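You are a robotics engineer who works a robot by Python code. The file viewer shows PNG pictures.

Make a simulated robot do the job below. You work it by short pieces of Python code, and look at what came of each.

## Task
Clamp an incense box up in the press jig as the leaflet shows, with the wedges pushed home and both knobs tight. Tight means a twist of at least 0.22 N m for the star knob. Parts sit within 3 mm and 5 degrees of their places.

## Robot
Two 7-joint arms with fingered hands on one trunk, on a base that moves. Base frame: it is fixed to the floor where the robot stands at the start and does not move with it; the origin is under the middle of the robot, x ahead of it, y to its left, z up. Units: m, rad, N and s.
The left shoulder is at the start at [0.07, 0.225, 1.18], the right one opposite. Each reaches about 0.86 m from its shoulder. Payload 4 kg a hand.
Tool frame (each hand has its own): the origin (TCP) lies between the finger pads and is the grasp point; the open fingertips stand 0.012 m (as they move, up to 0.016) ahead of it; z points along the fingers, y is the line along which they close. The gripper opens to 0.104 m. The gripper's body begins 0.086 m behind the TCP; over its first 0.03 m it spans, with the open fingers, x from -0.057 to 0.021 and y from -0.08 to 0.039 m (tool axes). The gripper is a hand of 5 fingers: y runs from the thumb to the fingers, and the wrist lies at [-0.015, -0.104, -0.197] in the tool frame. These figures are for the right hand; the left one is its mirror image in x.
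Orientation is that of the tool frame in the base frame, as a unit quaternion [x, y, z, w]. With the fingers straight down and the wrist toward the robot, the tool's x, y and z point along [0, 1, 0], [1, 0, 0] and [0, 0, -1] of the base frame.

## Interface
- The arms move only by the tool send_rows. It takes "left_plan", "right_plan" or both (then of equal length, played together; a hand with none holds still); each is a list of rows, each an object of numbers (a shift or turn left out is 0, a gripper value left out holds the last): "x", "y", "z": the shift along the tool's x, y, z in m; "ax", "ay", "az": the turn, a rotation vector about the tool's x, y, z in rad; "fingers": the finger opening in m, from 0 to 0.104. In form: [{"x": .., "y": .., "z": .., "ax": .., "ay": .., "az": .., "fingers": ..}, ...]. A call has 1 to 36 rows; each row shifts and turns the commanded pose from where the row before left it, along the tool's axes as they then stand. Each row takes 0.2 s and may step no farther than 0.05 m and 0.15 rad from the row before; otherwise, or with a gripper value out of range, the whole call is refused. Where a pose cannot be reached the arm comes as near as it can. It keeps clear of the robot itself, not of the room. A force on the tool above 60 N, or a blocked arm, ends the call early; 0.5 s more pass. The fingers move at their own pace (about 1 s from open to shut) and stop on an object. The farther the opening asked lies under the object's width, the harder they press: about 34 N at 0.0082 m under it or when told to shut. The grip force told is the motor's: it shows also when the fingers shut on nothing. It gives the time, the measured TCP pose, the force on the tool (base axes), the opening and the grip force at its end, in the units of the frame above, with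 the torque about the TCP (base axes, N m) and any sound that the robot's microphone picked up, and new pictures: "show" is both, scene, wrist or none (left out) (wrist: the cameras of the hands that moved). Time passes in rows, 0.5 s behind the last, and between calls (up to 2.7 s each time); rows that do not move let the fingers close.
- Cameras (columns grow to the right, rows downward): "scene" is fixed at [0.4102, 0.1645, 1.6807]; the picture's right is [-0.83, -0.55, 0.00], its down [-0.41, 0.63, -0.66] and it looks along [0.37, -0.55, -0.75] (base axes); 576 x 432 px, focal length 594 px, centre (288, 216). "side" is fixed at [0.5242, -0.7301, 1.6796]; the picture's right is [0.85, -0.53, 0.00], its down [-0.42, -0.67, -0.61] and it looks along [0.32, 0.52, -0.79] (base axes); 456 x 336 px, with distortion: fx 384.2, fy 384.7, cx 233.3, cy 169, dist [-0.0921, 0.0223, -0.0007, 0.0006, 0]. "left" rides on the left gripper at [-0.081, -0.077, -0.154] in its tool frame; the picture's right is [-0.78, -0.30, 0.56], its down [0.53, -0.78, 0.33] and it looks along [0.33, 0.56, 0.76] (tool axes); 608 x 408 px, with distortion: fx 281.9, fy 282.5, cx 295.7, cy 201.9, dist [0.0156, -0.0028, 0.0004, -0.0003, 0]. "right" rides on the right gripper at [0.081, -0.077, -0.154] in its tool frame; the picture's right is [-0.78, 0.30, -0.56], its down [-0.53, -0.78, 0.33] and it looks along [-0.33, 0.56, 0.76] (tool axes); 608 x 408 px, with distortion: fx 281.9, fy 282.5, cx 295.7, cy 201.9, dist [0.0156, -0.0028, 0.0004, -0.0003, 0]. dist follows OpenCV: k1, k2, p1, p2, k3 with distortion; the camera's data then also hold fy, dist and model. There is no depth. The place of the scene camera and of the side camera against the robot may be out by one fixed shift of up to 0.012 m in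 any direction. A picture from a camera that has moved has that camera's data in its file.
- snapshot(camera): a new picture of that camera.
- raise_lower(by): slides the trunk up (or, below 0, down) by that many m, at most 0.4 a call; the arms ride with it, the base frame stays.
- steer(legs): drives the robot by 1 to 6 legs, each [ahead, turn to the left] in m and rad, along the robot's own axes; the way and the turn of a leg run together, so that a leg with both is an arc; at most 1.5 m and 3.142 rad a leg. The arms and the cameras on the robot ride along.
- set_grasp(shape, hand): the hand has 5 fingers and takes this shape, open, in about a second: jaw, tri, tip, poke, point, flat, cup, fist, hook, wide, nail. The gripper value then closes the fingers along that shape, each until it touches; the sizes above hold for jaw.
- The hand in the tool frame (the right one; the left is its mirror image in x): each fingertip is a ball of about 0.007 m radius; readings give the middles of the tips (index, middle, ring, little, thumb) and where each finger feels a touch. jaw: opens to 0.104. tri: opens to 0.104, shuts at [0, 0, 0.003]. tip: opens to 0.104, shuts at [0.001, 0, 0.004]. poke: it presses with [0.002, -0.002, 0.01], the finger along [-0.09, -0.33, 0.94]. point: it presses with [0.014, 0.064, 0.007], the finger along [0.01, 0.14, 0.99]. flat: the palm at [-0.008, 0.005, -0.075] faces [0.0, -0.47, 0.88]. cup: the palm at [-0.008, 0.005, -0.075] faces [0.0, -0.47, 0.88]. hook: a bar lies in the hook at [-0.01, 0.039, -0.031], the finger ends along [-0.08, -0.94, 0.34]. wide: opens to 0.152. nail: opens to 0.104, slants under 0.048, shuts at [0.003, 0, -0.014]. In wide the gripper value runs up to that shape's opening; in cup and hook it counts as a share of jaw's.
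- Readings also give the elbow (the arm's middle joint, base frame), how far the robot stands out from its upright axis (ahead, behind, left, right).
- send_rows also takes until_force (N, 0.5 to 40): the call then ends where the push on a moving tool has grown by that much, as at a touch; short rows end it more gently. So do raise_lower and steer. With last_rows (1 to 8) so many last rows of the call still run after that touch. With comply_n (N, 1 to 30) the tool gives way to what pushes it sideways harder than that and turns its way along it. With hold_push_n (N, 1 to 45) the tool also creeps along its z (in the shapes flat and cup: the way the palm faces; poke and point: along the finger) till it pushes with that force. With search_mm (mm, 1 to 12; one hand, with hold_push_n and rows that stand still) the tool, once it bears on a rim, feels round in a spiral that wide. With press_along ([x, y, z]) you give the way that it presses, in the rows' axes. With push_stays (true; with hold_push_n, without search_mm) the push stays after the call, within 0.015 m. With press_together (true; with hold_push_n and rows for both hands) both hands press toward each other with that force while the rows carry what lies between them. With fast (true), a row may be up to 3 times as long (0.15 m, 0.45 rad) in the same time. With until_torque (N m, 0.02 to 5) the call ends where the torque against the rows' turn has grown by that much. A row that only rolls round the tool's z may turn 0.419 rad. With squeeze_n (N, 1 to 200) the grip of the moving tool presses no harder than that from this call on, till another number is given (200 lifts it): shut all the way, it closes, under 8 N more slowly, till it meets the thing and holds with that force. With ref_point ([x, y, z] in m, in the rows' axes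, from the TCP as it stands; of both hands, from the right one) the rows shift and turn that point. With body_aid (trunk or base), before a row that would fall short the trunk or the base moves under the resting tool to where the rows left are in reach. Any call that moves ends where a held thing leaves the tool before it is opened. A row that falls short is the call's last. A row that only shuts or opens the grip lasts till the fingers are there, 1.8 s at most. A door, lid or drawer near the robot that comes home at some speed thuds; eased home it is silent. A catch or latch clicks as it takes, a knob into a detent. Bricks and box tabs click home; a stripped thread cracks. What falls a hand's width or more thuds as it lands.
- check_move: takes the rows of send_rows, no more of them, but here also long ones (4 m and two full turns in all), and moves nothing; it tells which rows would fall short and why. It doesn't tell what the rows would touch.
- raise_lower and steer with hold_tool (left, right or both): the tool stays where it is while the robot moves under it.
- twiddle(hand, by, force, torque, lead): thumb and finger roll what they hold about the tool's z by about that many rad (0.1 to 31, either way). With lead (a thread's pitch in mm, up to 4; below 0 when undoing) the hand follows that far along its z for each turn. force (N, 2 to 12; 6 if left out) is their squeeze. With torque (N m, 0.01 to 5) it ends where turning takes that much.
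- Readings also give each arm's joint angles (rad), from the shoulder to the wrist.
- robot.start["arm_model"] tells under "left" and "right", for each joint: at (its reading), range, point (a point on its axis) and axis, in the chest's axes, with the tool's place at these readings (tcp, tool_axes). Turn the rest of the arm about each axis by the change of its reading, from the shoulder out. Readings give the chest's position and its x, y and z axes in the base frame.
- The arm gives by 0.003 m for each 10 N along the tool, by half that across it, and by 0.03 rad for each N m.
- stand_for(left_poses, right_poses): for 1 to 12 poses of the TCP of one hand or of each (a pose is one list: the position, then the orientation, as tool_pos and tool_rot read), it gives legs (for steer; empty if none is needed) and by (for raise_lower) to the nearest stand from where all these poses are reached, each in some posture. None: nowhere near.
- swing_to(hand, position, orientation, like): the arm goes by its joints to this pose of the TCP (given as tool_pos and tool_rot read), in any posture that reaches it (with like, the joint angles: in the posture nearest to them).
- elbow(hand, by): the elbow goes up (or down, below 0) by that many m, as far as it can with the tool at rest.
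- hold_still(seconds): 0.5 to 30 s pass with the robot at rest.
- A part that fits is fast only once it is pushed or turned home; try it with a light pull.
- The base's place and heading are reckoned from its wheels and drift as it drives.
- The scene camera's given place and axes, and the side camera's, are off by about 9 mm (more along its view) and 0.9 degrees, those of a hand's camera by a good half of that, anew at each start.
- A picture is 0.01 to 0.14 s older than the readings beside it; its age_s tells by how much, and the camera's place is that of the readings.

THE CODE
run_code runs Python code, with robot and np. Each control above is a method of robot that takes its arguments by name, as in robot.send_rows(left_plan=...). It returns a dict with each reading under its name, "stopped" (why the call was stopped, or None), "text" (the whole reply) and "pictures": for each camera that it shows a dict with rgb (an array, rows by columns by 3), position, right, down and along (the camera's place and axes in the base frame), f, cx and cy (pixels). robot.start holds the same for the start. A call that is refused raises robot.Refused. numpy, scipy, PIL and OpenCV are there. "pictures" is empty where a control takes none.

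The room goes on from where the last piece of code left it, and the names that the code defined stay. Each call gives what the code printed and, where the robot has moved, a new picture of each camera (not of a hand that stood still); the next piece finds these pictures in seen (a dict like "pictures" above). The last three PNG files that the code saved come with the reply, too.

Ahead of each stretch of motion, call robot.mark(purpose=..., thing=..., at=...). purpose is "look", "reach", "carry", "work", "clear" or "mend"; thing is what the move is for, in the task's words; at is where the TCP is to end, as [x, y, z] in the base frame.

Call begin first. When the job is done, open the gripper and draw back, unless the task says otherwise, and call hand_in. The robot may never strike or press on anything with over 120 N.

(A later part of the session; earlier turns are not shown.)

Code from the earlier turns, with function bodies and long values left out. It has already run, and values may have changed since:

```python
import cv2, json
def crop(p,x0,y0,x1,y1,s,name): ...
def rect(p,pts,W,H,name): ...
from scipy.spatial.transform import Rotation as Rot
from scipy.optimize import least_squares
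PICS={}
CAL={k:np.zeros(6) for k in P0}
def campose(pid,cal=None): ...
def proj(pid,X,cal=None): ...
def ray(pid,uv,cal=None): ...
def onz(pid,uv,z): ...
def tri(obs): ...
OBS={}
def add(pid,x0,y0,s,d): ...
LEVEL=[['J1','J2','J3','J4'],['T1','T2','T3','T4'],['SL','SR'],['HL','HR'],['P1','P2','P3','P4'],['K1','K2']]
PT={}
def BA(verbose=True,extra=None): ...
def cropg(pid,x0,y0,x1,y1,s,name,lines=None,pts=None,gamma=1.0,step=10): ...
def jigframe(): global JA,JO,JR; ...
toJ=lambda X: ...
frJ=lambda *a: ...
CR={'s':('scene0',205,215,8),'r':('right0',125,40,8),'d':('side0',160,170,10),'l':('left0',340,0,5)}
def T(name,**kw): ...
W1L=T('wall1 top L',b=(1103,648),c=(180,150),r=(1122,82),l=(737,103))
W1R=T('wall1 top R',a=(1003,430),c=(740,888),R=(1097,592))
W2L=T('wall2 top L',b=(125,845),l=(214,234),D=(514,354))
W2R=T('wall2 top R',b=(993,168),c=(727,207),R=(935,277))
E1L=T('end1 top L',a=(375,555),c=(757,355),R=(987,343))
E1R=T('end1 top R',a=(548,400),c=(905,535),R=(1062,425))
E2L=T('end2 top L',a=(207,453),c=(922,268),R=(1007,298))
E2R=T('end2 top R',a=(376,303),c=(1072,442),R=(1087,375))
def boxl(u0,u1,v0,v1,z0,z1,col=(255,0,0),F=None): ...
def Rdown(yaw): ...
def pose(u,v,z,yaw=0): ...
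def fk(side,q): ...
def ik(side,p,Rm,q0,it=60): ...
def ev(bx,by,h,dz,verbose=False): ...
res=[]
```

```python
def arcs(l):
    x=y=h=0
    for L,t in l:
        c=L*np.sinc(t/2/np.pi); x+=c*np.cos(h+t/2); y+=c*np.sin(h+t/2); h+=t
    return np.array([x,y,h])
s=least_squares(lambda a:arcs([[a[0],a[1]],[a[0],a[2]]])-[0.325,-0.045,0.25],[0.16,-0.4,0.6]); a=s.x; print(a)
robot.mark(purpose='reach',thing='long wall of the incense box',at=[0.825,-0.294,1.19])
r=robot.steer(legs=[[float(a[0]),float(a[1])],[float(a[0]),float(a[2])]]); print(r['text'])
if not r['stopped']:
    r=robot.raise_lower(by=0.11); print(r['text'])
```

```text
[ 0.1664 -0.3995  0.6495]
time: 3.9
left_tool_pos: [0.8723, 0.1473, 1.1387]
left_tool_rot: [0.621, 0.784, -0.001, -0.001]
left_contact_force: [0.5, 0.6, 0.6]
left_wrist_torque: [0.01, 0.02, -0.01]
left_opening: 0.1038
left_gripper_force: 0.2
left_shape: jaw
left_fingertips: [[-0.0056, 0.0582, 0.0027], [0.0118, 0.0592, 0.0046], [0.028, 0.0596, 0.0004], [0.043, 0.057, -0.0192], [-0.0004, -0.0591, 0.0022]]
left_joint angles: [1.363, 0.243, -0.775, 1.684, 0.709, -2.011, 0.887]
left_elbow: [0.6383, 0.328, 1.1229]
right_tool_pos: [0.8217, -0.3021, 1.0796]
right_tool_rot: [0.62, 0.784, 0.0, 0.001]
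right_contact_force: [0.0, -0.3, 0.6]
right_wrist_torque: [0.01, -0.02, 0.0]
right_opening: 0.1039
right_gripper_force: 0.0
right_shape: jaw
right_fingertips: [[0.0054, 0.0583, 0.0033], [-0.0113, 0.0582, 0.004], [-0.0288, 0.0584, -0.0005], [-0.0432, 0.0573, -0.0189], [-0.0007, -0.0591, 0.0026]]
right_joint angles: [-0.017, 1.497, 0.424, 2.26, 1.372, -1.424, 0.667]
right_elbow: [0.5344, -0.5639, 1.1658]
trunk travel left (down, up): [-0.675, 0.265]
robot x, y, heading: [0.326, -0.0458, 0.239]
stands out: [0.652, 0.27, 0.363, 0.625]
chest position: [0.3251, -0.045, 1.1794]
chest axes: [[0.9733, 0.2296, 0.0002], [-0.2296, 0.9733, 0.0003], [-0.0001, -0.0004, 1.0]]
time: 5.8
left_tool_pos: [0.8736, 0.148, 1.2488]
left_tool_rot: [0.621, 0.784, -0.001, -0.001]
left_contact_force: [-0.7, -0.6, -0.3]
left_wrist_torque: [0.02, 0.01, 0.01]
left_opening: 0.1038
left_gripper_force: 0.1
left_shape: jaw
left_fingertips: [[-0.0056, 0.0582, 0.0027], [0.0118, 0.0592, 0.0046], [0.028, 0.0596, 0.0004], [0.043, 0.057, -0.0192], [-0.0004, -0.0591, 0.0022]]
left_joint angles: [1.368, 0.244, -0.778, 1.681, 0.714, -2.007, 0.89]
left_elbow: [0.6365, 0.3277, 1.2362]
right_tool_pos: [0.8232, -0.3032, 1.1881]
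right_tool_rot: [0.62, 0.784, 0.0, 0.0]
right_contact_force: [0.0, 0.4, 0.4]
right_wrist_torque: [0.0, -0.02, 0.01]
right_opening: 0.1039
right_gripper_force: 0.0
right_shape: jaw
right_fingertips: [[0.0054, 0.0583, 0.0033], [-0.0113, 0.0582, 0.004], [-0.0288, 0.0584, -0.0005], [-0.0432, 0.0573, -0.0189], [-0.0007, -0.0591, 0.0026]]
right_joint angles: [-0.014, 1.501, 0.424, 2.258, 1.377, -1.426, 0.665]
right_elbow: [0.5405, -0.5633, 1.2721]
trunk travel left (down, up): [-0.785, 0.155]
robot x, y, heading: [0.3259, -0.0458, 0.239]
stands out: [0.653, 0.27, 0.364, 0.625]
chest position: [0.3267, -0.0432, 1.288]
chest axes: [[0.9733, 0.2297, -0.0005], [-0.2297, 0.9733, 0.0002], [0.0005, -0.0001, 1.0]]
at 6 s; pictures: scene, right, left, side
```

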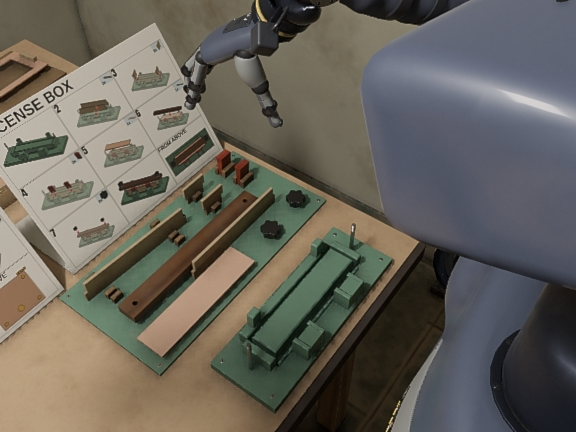

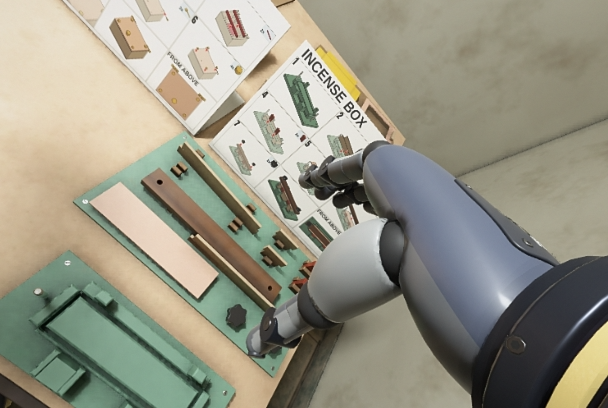

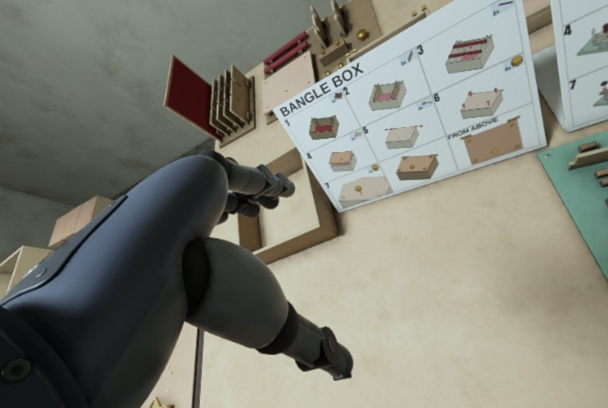

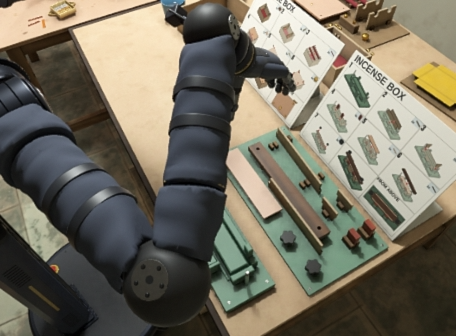

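```python
NP=[0]
def keep(pics=None,cams=('scene','side','right')):
    pics=pics or seen; NP[0]+=1; ids=[]
    for c in cams:
        if c in pics: PICS[c+str(NP[0])]=(c,pics[c]); ids.append(c+str(NP[0]))
    print('kept',ids); return NP[0]
n=keep(cams=('scene','side','right','left'))
print(seen['scene']['position'],seen['side']['position'],seen['right']['position'])
cropg('right1',0,240,250,408,6,'a.png',pts=list(PT.values()),gamma=0.8)
cropg('right1',60,120,330,370,6,'b.png',pts=list(PT.values()),gamma=0.8)
cropg('scene1',160,0,330,150,8,'c.png',gamma=0.7)
```

```text
kept ['scene1', 'side1', 'right1', 'left1']
[0.4102 0.1645 1.6807] [ 0.5242 -0.7301  1.6796] [ 0.729  -0.2419  1.3422]
at 6 s; pictures: a.png, b.png, c.png
```

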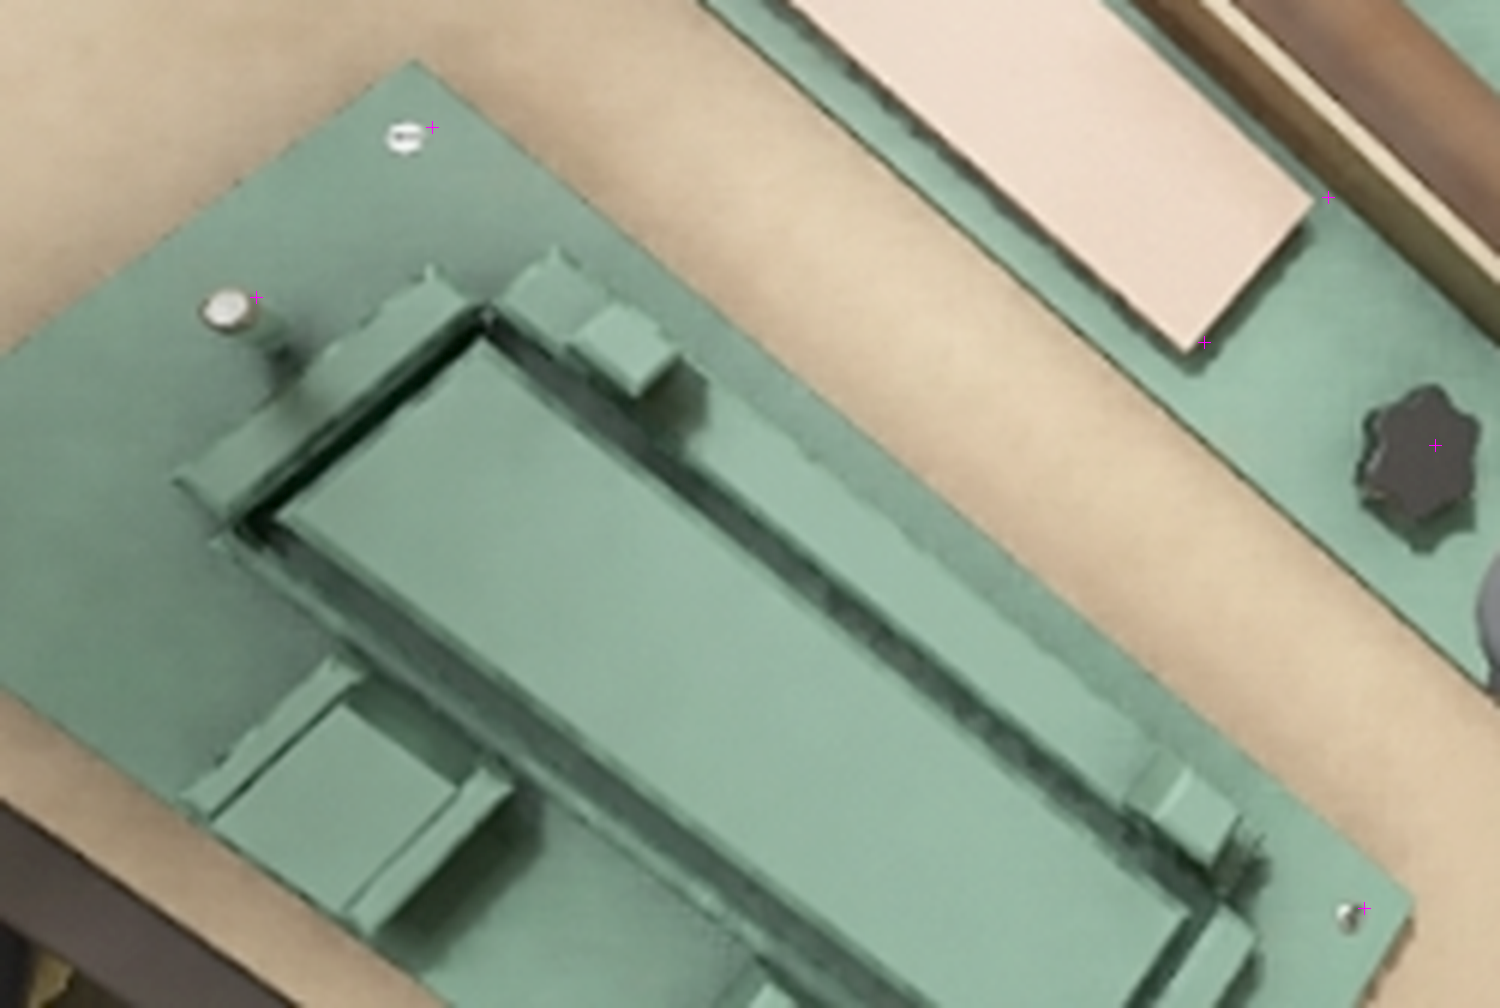

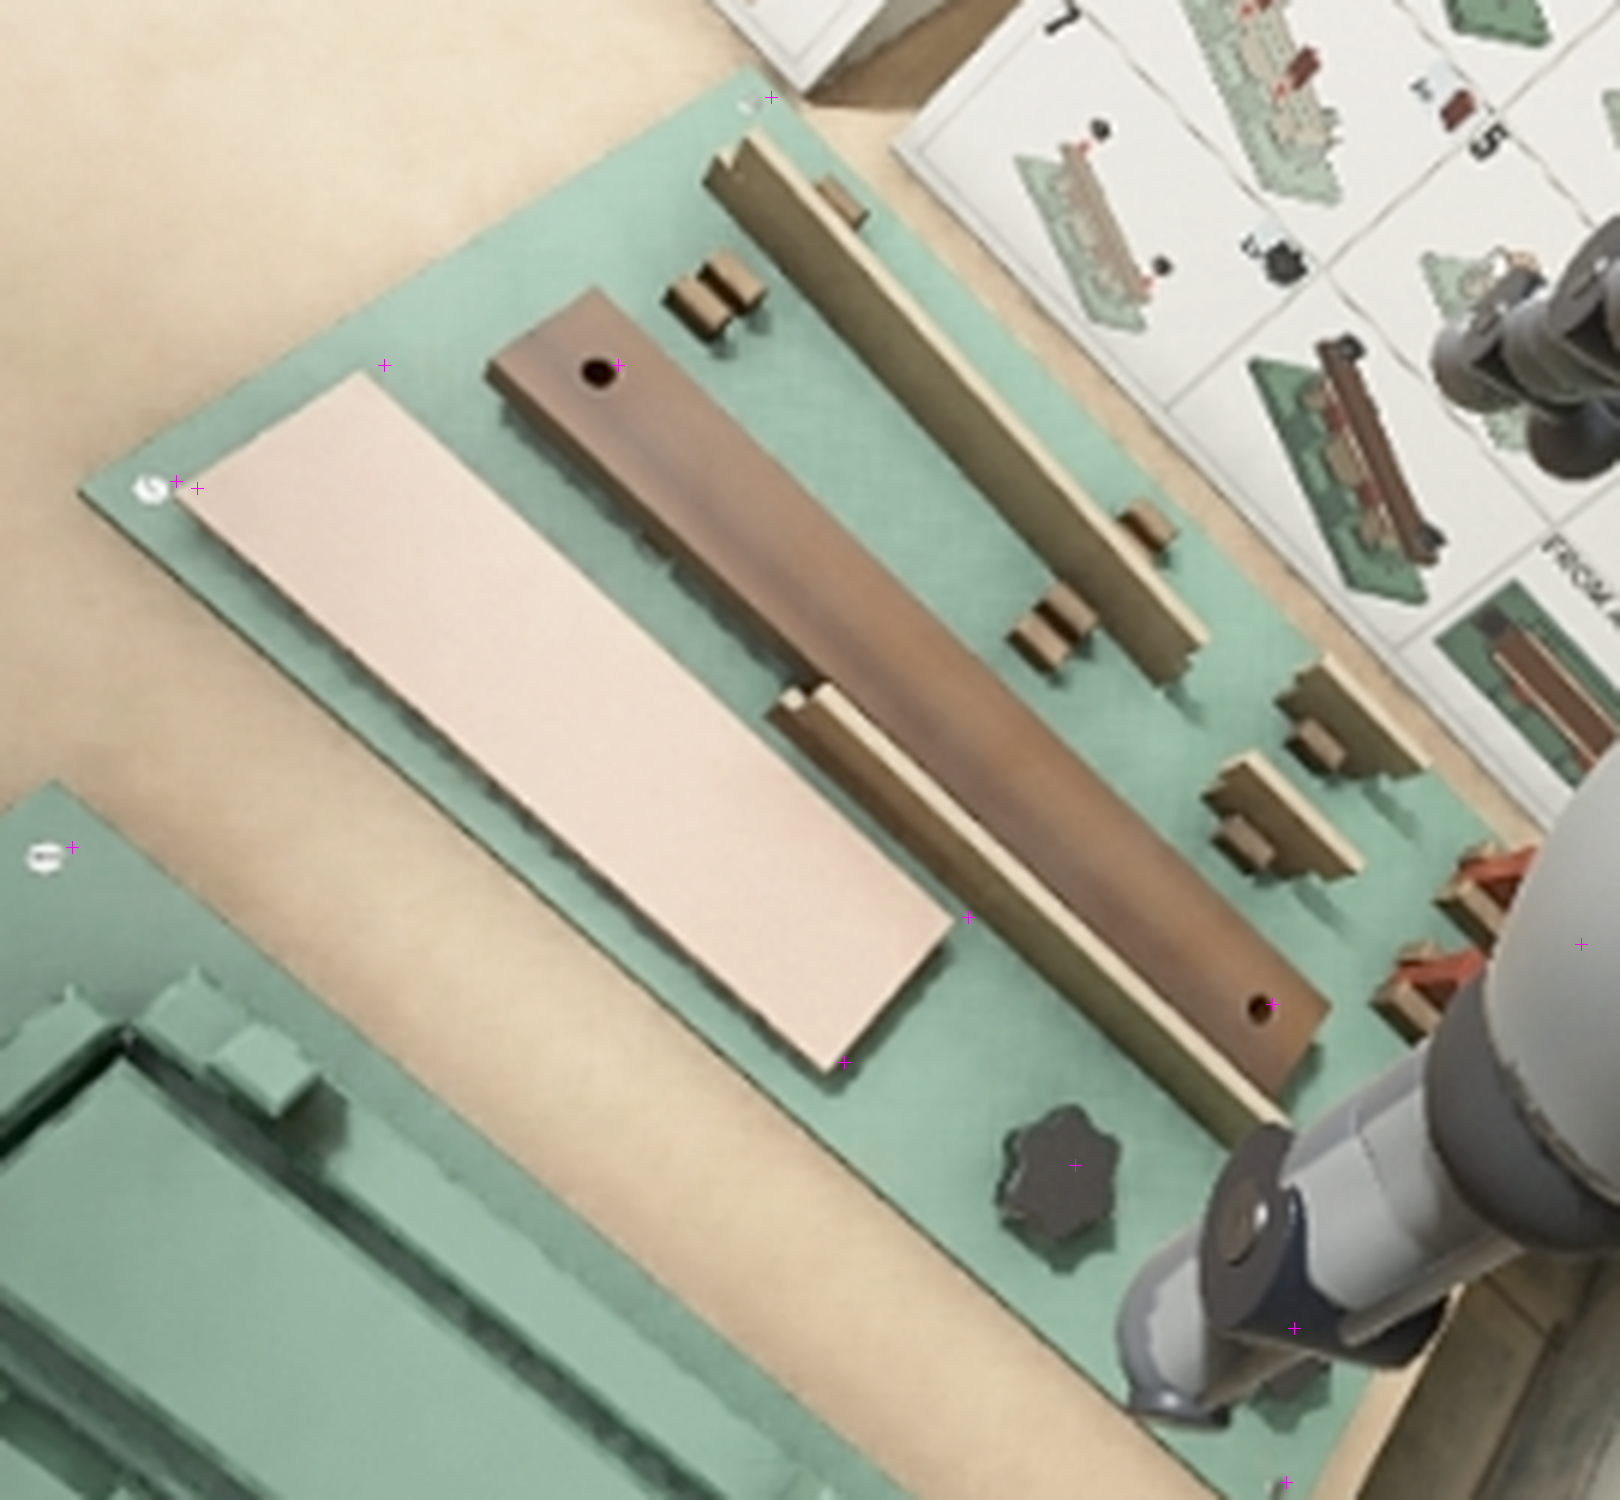

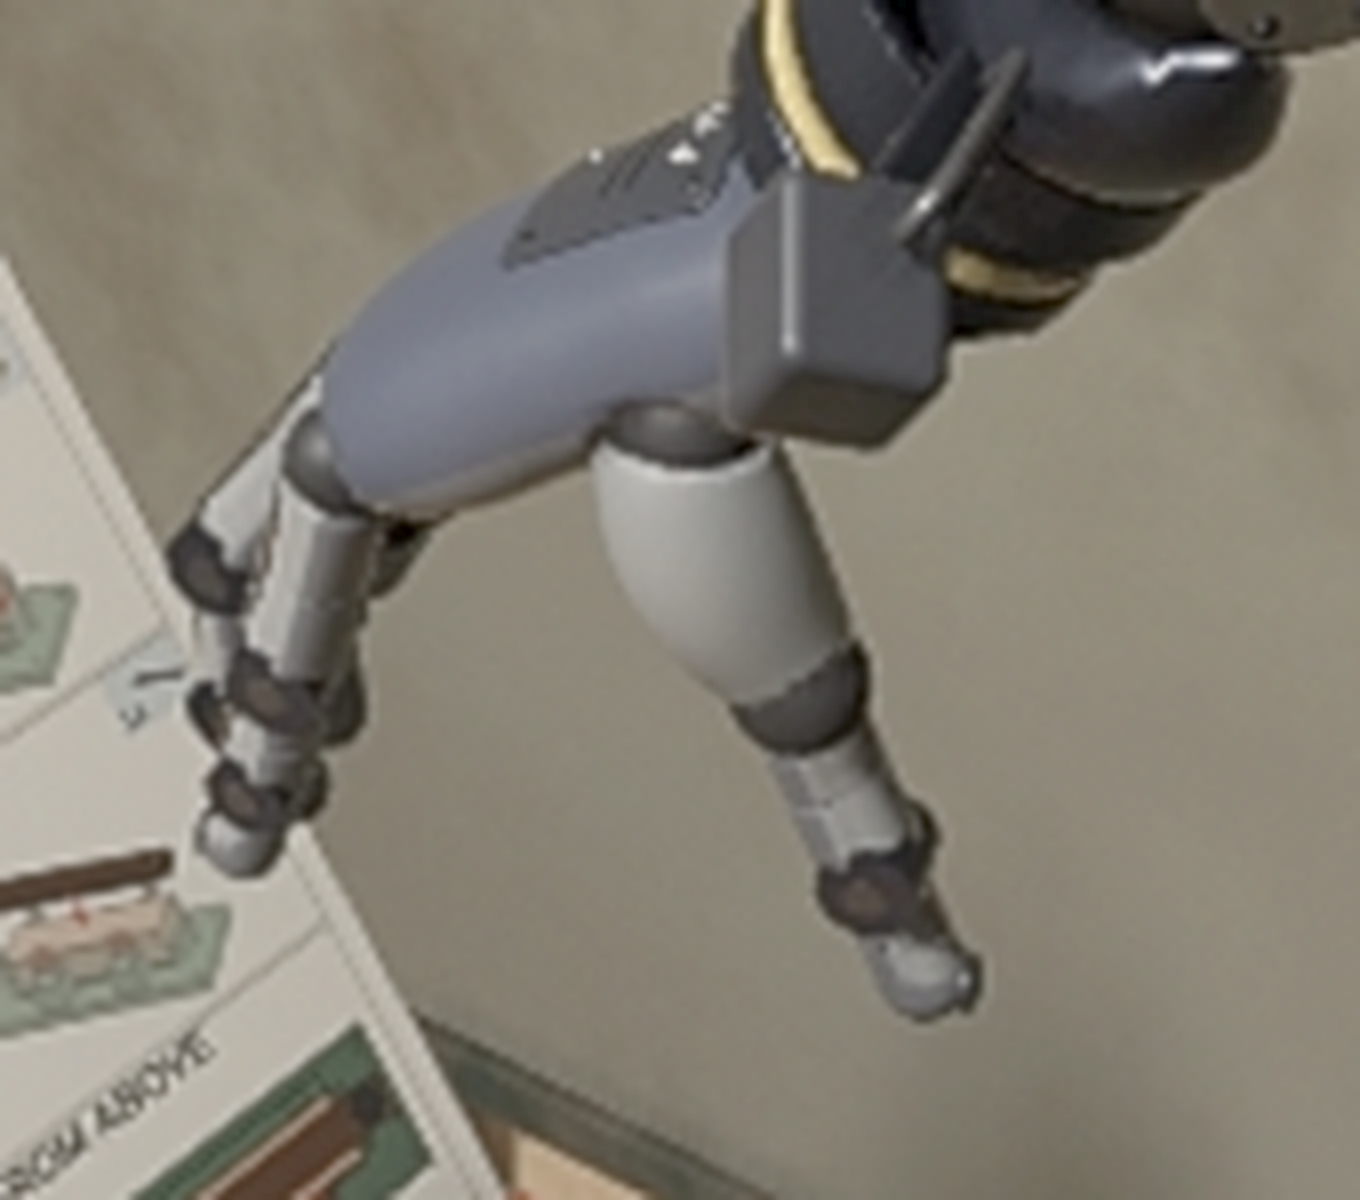

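```python
add('right1',0,240,6,dict(J1=(405,137),SL=(226,309),J3=(1348,916),P4=(1185,353),P3=(1314,203),K1=(1420,455)))
add('right1',60,120,6,dict(T2=(151,488),T1=(748,104),P1=(360,369),P2=(175,494),HL=(598,373),HR=(1260,1009)))
def tipsw(r,side='right'):
    R=Rot.from_quat(r[side+'_tool_rot']).as_matrix(); return np.array(r[side+'_tool_pos'])+np.array(r[side+'_fingertips'])@R.T
R1=r
tw=tipsw(r)
print(proj('scene1',tw),proj('right1',tw))
cropg('scene1',175,75,295,140,12,'a.png',pts=list(tw),gamma=0.7)
cropg('right1',230,140,400,380,6,'b.png',pts=list(tw),gamma=0.7)
```

```text
[[189.9174 108.4699]
 [195.829  101.5162]
 [201.1864  91.2164]
 [205.1059  73.975 ]
 [274.2503 125.3707]] [[309.1209 179.5118]
 [324.0944 191.3562]
 [343.309  200.7925]
 [372.0928 204.0183]
 [262.5398 337.5837]]
at 6 s; pictures: a.png, b.png
```

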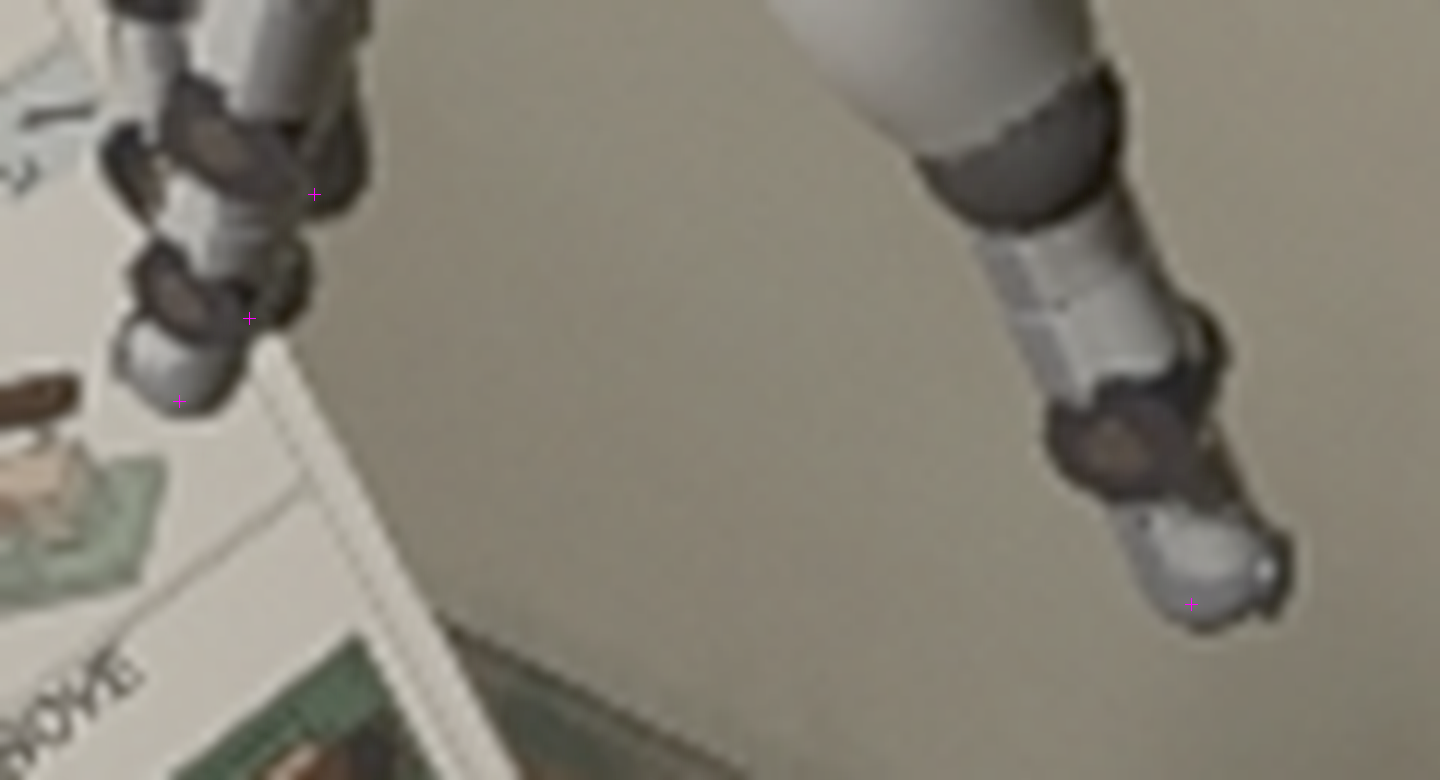

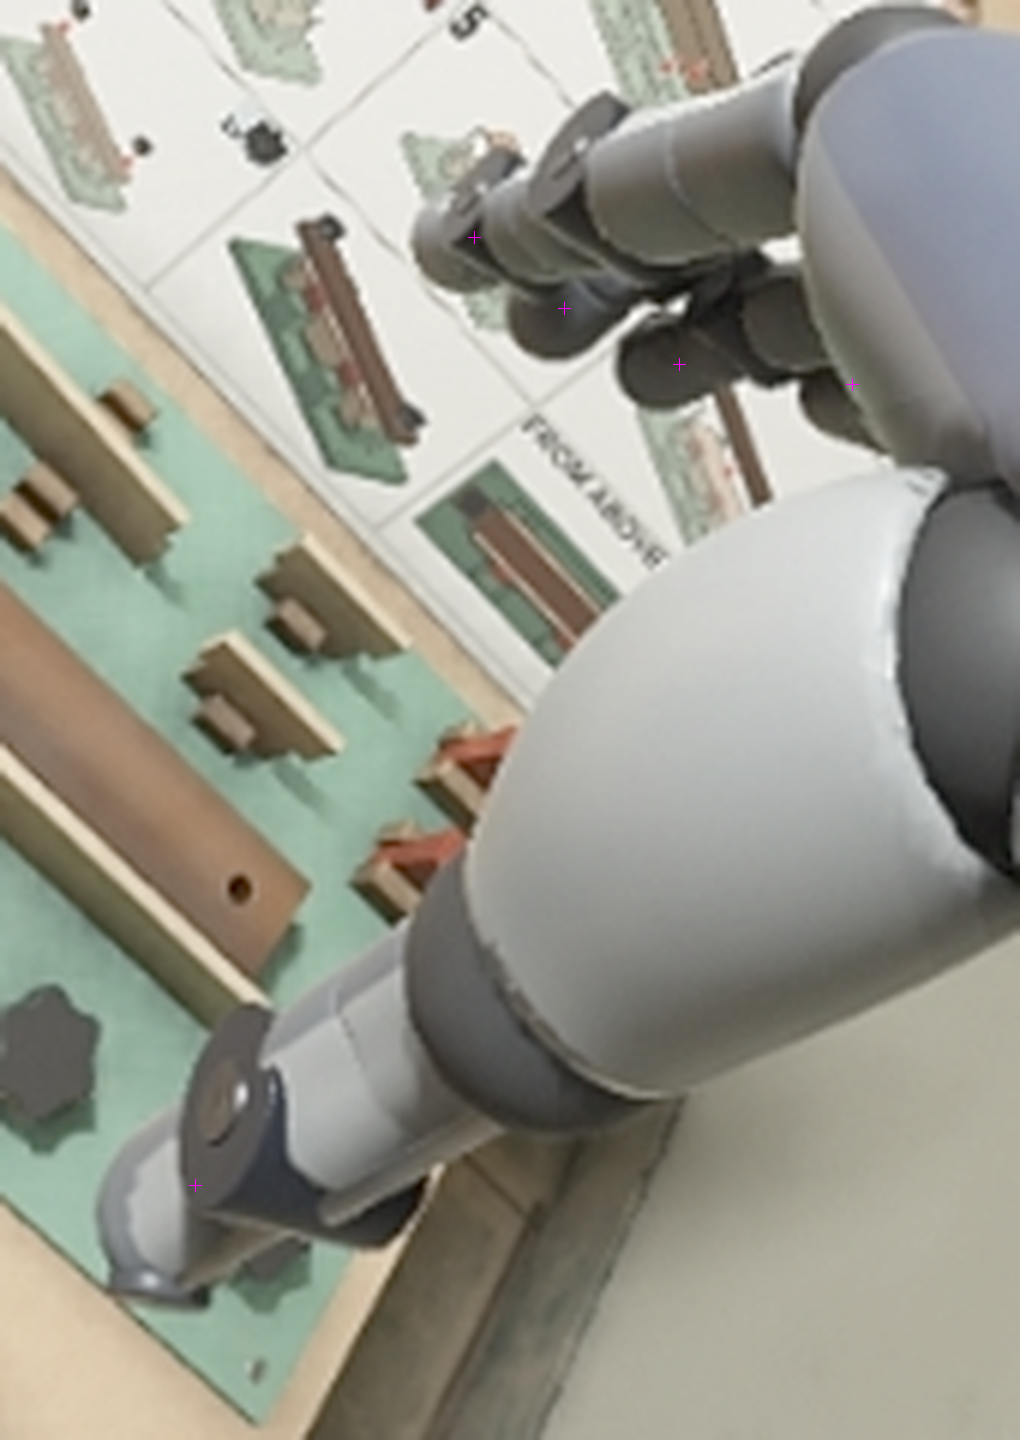

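```python
KNOWN=[]  # (pid, X, uv, sigma)
for i,(X,Y) in [(0,(460,243)),(1,(556,314)),(2,(663,361)),(4,(172,1222))]:
    KNOWN.append(('right1',tw[i],np.array([230+X/6,140+Y/6]),1.2 if i<4 else 2.5))
for i,(X,Y) in [(0,(183,355)),(4,(1207,570))]:
    KNOWN.append(('scene1',tw[i],np.array([175+X/12,75+Y/12]),1.0))
DRIFT=np.zeros(3); PERP={}
def campose(pid,cal=None):
    c,p=PICS[pid]; cal=cal or CAL; d=cal[c]
    if '_R' not in p:
        R=np.array([p['right'],p['down'],p['along']]).T; u,_,vt=np.linalg.svd(R); p['_R']=u@vt
    R=p['_R']; t=np.array(p['position'])+R@d[:3]; R=R@cv2.Rodrigues(np.array(d[3:6],float))[0]
    if pid in('right0','left0'):
        dd=cal['drift']; Rz=cv2.Rodrigues(np.array([0,0,dd[2]]))[0]; o=np.array([0.33,-0.05,0])
        t=Rz@(t-o)+o+np.array([dd[0],dd[1],0]); R=Rz@R
    if pid in cal:
        e=cal[pid]; t=t+R@e[:3]; R=R@cv2.Rodrigues(np.array(e[3:6],float))[0]
    return t,R
CAL['drift']=np.zeros(6)
ZK={}
def BA(verbose=True):
    names=[k for k in OBS if len(OBS[k])>=2]
    pids=sorted({p for k in names for p in OBS[k]})
    for p in pids:
        if p.startswith('right') and p not in CAL: CAL[p]=np.zeros(6)
    cams=list(CAL); nc=6*len(cams)
    x0=np.concatenate([np.concatenate([CAL[c] for c in cams])]+[PT[k] if k in PT else tri(list(OBS[k].items())) for k in names])
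    idx={p:[i for i,k in enumerate(names) if p in OBS[k]] for p in pids}
    uv={p:np.array([OBS[names[i]][p] for i in idx[p]]) for p in pids}
    def f(x):
        cal={c:x[6*i:6*i+6] for i,c in enumerate(cams)}; X=x[nc:].reshape(-1,3); r=[]
        for p in pids: r.append(((proj(p,X[idx[p]],cal)-uv[p])/0.35).ravel())
        for (p,Xk,u,s) in KNOWN: r.append((proj(p,Xk,cal)[0]-u)/s)
        for c in cams:
            s=(0.012,0.014) if c in('scene','side') else (0.004,0.006) if c in('left','right') else (0.008,0.008) if c=='drift' else (0.0005,0.001)
            r.append(cal[c][:3]/s[0]); r.append(cal[c][3:]/s[1])
        for g in LEVEL:
            z=np.array([X[names.index(k),2] for k in g if k in names])
            if len(z)>1: r.append((z-z.mean())/0.0003)
        for k,(z,s) in ZK.items(): r.append([(X[names.index(k),2]-z)/s])
        return np.concatenate(r)
    s=least_squares(f,x0,x_scale=0.001,loss='soft_l1',f_scale=2,max_nfev=25)
    for i,c in enumerate(cams): CAL[c]=s.x[6*i:6*i+6].copy()
    for k,x in zip(names,s.x[nc:].reshape(-1,3)): PT[k]=x
    jigframe()
    C=np.linalg.inv(s.jac.T@s.jac); i=nc+3*names.index('SL')
    print('JO',JO,'JA',np.degrees(JA),'sd SL mm',np.sqrt(np.diag(C)[i:i+3])*1000,'cost',s.cost)
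    if verbose:
        for c in cams: print(c,CAL[c])
        for k in names: print(k,np.round(toJ(PT[k])*1000,1),{p:round(float(np.linalg.norm(proj(p,PT[k])[0]-OBS[k][p])),1) for p in OBS[k]})
        print([np.round(proj(p,X)[0]-u,1) for p,X,u,s in KNOWN])
BA()
```

```text
JO [ 0.7193 -0.3252  0.7964] JA -1.9727850017179371 sd SL mm [1.505  1.2812 3.752 ] cost 30.730442340152823
scene [-0.0016 -0.0012  0.0161  0.0025 -0.0153 -0.0086]
right [ 0.0024  0.0013 -0.0008 -0.0135  0.0027 -0.001 ]
left [-0.0009 -0.0036  0.006  -0.004  -0.0069  0.0039]
side [ 0.0047  0.0054  0.0067 -0.0093 -0.0136 -0.0068]
drift [-0.0026  0.0026  0.0012 -0.      0.     -0.    ]
right0 [-0.      0.0001 -0.     -0.0003 -0.0001 -0.0003]
right1 [ 0.0001 -0.0001  0.      0.0001  0.0001  0.0003]
J1 [ 46.1 165.    0. ] {'scene0': 0.1, 'side0': 0.0, 'left0': 0.1, 'right1': 0.1}
J2 [-56.  164.9  -0. ] {'scene0': 0.2, 'side0': 0.2, 'right0': 0.2, 'left0': 0.2}
J3 [  46.1 -164.1   -0. ] {'scene0': 0.1, 'side0': 0.1, 'right1': 0.1}
J4 [ -56.  -164.7    0. ] {'scene0': 0.1, 'side0': 0.1, 'right0': 0.2}
T1 [353.1 227.7 -10. ] {'scene0': 0.1, 'side0': 0.3, 'left0': 0.3, 'right1': 0.5}
T2 [127.1 228.  -10.1] {'scene0': 0.3, 'side0': 0.3, 'right0': 0.3, 'left0': 0.1, 'right1': 0.1}
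T3 [ 351.5 -226.9  -10. ] {'scene0': 0.2, 'side0': 0.1, 'right0': 0.1}
T4 [ 126.5 -227.   -10.1] {'scene0': 0.2, 'side0': 0.1}
SL [ -0.  148.   74.5] {'scene0': 0.0, 'side0': 0.1, 'right0': 0.3, 'left0': 0.1, 'right1': 0.1}
SR [   0.  -148.    74.5] {'scene0': 0.1, 'side0': 0.2}
HL [227.7 178.   20.5] {'scene0': 0.1, 'side0': 0.3, 'right0': 0.2, 'left0': 0.1, 'right1': 0.3}
HR [ 227.5 -117.5   20.4] {'scene0': 0.2, 'side0': 0.1, 'right0': 0.2, 'right1': 0.3}
P1 [183.8 219.4   6.8] {'scene0': 0.2, 'side0': 0.4, 'right0': 0.5, 'left0': 0.4, 'right1': 0.4}
P2 [126.  219.    6.8] {'scene0': 0.6, 'side0': 0.5, 'right0': 0.1, 'left0': 0.3, 'right1': 0.2}
P4 [126.4 -19.9   6.8] {'scene0': 0.4, 'side0': 0.4, 'right0': 0.2, 'left0': 0.1, 'right1': 0.4}
P3 [183.  -20.4   6.9] {'scene0': 0.5, 'side0': 0.5, 'right0': 0.4, 'left0': 0.4, 'right1': 0.3}
K1 [148.1 -96.9  11.2] {'scene0': 0.1, 'side0': 0.4, 'right0': 0.3, 'right1': 0.2}
K2 [ 157.5 -190.7   11.2] {'scene0': 0.3, 'side0': 0.3, 'right0': 0.4}
[array([ 0.3, -0.4]), array([-0.5, -0.2]), array([1.1, 1.5]), array([-0.1, -2.3]), array([0.1, 0.7]), array([-0.4,  0. ])]
at 6 s; pictures: none, as the robot has not moved
```

```python
import io,contextlib
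CR.update({'q':('right1',60,120,6)})
def parts():
    global W1L,W1R,W2L,W2R,E1L,E1R,E2L,E2R
    W1L=T('wall1 top L',b=(1103,648),c=(180,150),r=(1122,82),l=(737,103),q=(822,688))
    W1R=T('wall1 top R',a=(1003,430),c=(740,888),R=(1097,592))
    W2L=T('wall2 top L',b=(125,845),l=(214,234),D=(514,354),q=(754,133))
    W2R=T('wall2 top R',b=(993,168),c=(727,207),R=(935,277),q=(1205,641))
    E1L=T('end1 top L',a=(375,555),c=(757,355),R=(987,343),q=(1251,755))
    E1R=T('end1 top R',a=(548,400),c=(905,535),R=(1062,425),q=(1362,868))
    E2L=T('end2 top L',a=(207,453),c=(922,268),R=(1007,298),q=(1325,656))
    E2R=T('end2 top R',a=(376,303),c=(1072,442),R=(1087,375),q=(1429,766))
parts()
LAST=[r]
def cur(side='right'):
    r=LAST[0]; return np.array(r[side+'_tool_pos']),Rot.from_quat(r[side+'_tool_rot'])
def JP(u,v,z): return frJ(u/1000,v/1000,z/1000)
def Jmm(X): return toJ(X)*1000
def rep(r,full=False):
    LAST[0]=r; p,R=cur()
    e=(R*Rdown(0).inv()).as_rotvec()@JR
    print('t',r['time'],'stopped:',r['stopped'],'| TCP(J)',np.round(Jmm(p),1),'rot(J)deg',np.round(np.degrees(e),2),'F(J)',np.round(np.array(r['right_contact_force'])@JR,1),'T',np.round(np.array(r['right_wrist_torque'])@JR,3),'open',r['right_opening'],'gripF',r['right_gripper_force'])
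    skip=('left_','right_tool','right_contact_force','right_wrist','right_opening','right_gripper','right_shape','robot x','stands out','chest axes','time:','chest pos')
    for l in r['text'].split('\n'):
        if full or not l.startswith(skip): print('   ',l)
    return r
def rows_from(Ps,Rs,fing=None,start=None):
    p,R=start or cur(); rows=[]
    for i,(P,Q) in enumerate(zip(Ps,Rs)):
        d=R.inv().apply(P-p); a=(R.inv()*Q).as_rotvec()
        row=dict(x=float(d[0]),y=float(d[1]),z=float(d[2]),ax=float(a[0]),ay=float(a[1]),az=float(a[2]))
        if fing is not None and fing[i] is not None: row['fingers']=float(fing[i])
        rows.append(row); p,R=P,Q
    return rows
def plan(wps,R1=None,fingers=None,step=0.035,rstep=0.12,blend=0.03,rspan=(0,1),fspan=(0,1),nmin=2,start=None):
    p0,R0=start or cur(); R1=R1 if R1 is not None else R0
    pts=[p0]+[np.array(w) for w in wps]; dense=[pts[0]]
    for i in range(1,len(pts)-1):
        a,b,c=pts[i-1:i+2]; la=np.linalg.norm(b-a); lc=np.linalg.norm(c-b)
        ra=min(blend,la*(0.9 if i==1 else 0.5)); rc=min(blend,lc*(0.9 if i==len(pts)-2 else 0.5))
        A=b+(a-b)/la*ra; C=b+(c-b)/lc*rc
        for t in np.linspace(0,1,9): dense.append((1-t)**2*A+2*t*(1-t)*b+t*t*C)
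    dense.append(pts[-1]); dense=np.array(dense)
    sl=np.r_[0,np.cumsum(np.linalg.norm(np.diff(dense,axis=0),axis=1)+1e-9)]
    rv=(R0.inv()*R1).as_rotvec(); ang=np.linalg.norm(rv)
    def sm(t,k=0.3):  # trapezoid speed
        t=np.clip(t,0,1); v=1/(1-k)
        return np.where(t<k,v*t*t/(2*k),np.where(t>1-k,1-v*(1-t)**2/(2*k),v*(t-k/2)))
    n=max(nmin,int(np.ceil(max(sl[-1]/step/0.7,ang/rstep/0.7/(rspan[1]-rspan[0])))))
    t=np.arange(1,n+1)/n; s=sm(t)*sl[-1]
    Ps=np.stack([np.interp(s,sl,dense[:,k]) for k in range(3)],1)
    Rs=[R0*Rot.from_rotvec(rv*float(sm((x-rspan[0])/(rspan[1]-rspan[0])))) for x in t]
    fing=None
    if fingers is not None:
        fing=[fingers if x>=fspan[0] else None for x in t]
    return rows_from(Ps,Rs,fing,(p0,R0))
def go(wps,R1=None,fingers=None,send={},**kw):
    rows=plan(wps,R1,fingers,**kw); assert len(rows)<=36,len(rows)
    return rep(robot.send_rows(right_plan=rows,**send))
c1=Jmm((W1L+W1R)/2); print(c1)
robot.mark(purpose='reach',thing='first long wall',at=[float(x) for x in JP(c1[0],c1[1],32)])
rep(robot.set_grasp(shape='tri',hand='right'))
rows=plan([JP(c1[0],c1[1],85)],Rdown(0),fingers=0.03,step=0.045)
ck=robot.check_move(right_plan=rows); print(len(rows),ck['text'])
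```

```text
wall1 top L [198.8  61.8  35.2] [ 0.9201 -0.2702  0.8316] [0.5, 0.6, 0.1, 1.0, 0.4]
wall1 top R [ 198.2 -165.1   35.4] [ 0.9117 -0.497   0.8318] [0.3, 0.3, 0.4]
wall2 top L [317.7 206.8  33.5] [ 1.0439 -0.1295  0.8299] [0.8, 0.5, 0.8, 0.6]
wall2 top R [305.2 -18.9  33. ] [ 1.0237 -0.3545  0.8294] [0.3, 0.3, 0.6, 0.2]
end1 top L [284.4 -56.6  36.5] [ 1.0015 -0.3916  0.8329] [0.9, 0.3, 0.8, 0.2]
end1 top R [ 284.6 -113.2   35.1] [ 0.9998 -0.4481  0.8315] [0.1, 0.1, 0.3, 0.5]
end2 top L [334.8 -56.4  34.6] [ 1.0519 -0.393   0.831 ] [0.4, 0.1, 0.2, 0.5]
end2 top R [ 334.5 -113.1   35.5] [ 1.0497 -0.4498  0.8319] [0.3, 0.2, 0.1, 0.2]
[198.5101 -51.6358  35.3219]
t 6.7 stopped: None | TCP(J) [101.8  26.1 392.7] rot(J)deg [-0.08 -0.08 15.3 ] F(J) [-0.   0.2 -0.2] T [ 0.011 -0.02   0.02 ] open 0.1021 gripF 0.2
    right_fingertips: [[0.0087, 0.0581, 0.003], [-0.0088, 0.0582, 0.0039], [-0.0257, -0.0065, -0.0498], [-0.0375, -0.0087, -0.055], [-0.0007, -0.0591, 0.0026]]
    right_joint angles: [-0.012, 1.501, 0.424, 2.258, 1.379, -1.426, 0.665]
    right_elbow: [0.5405, -0.5633, 1.2721]
    trunk travel left (down, up): [-0.785, 0.155]
11 every row is in reach
right fingertips at the last pose, as now bent (base frame): [[0.973, -0.376, 0.878], [0.974, -0.394, 0.877], [0.907, -0.408, 0.931], [0.905, -0.42, 0.937], [0.856, -0.381, 0.879]]
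at 7 s; pictures: scene, side
```

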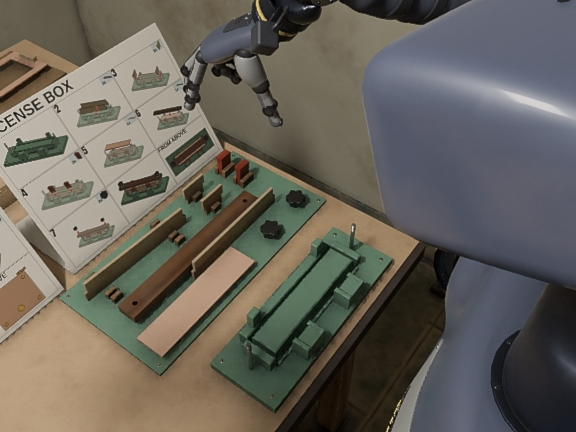

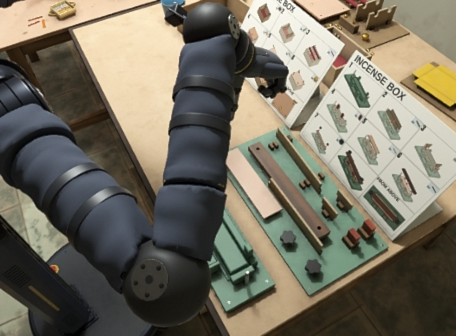

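```python
r=go([JP(c1[0],c1[1],120),JP(c1[0],c1[1],66)],Rdown(0),fingers=0.026,step=0.045,blend=0.05)
```

```text
t 9.4 stopped: None | TCP(J) [197.3 -50.5  64.1] rot(J)deg [-0.08  0.08  0.03] F(J) [-0.9  0.9  0.2] T [-0.011  0.03  -0.01 ] open 0.0263 gripF 0.0
    right_fingertips: [[0.0084, 0.0198, 0.0033], [-0.0084, 0.0203, 0.0037], [-0.0255, -0.0083, -0.0549], [-0.036, -0.0091, -0.0619], [-0.0004, -0.0222, 0.0029]]
    right_joint angles: [-0.017, 0.967, -0.175, 1.684, 0.606, -0.913, 0.588]
    right_elbow: [0.5229, -0.5081, 1.1012]
    right joints allow a turn about the tool's z of: [3.316, -2.967]
    trunk travel left (down, up): [-0.785, 0.155]
at 9 s; pictures: scene, right, side
```

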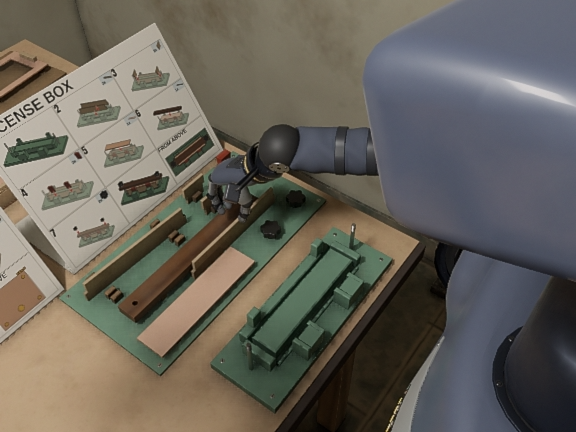

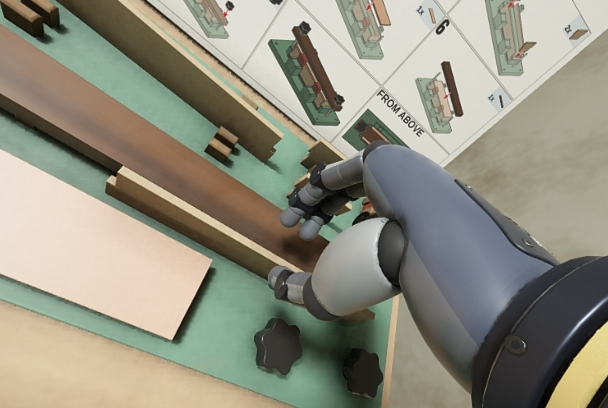

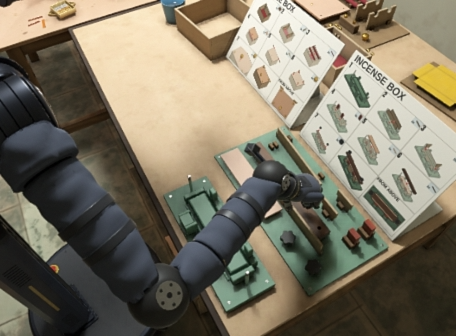

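```python
n=keep(); R2=LAST[0]; tw=tipsw(R2)
def wallL(uc,vc,z0,yaw=0,col=(255,0,255),H=45,F=None):
    c,s=np.cos(yaw),np.sin(yaw)
    F=F or (lambda u,v,z:JP(uc+c*u-s*v,vc+s*u+c*v,z0+z))
    return boxl(-3,3,-120,120,0,H/2,col,F)+boxl(-3,3,-114,114,H/2,H,col,F)
L=wallL(198.5,-51.6,-10.5)
cropg('right2',80,130,400,408,5,'a.png',lines=L,pts=list(PT.values())+list(tw),gamma=0.8)
cropg('right2',0,0,340,200,4.5,'b.png',pts=[W2L,W2R,E1L,E2L],gamma=0.8)
cropg('scene2',180,150,300,280,11,'c.png',lines=L,pts=list(tw),gamma=0.7)
```

```text
kept ['scene2', 'side2', 'right2']
at 9 s; pictures: a.png, b.png, c.png
```

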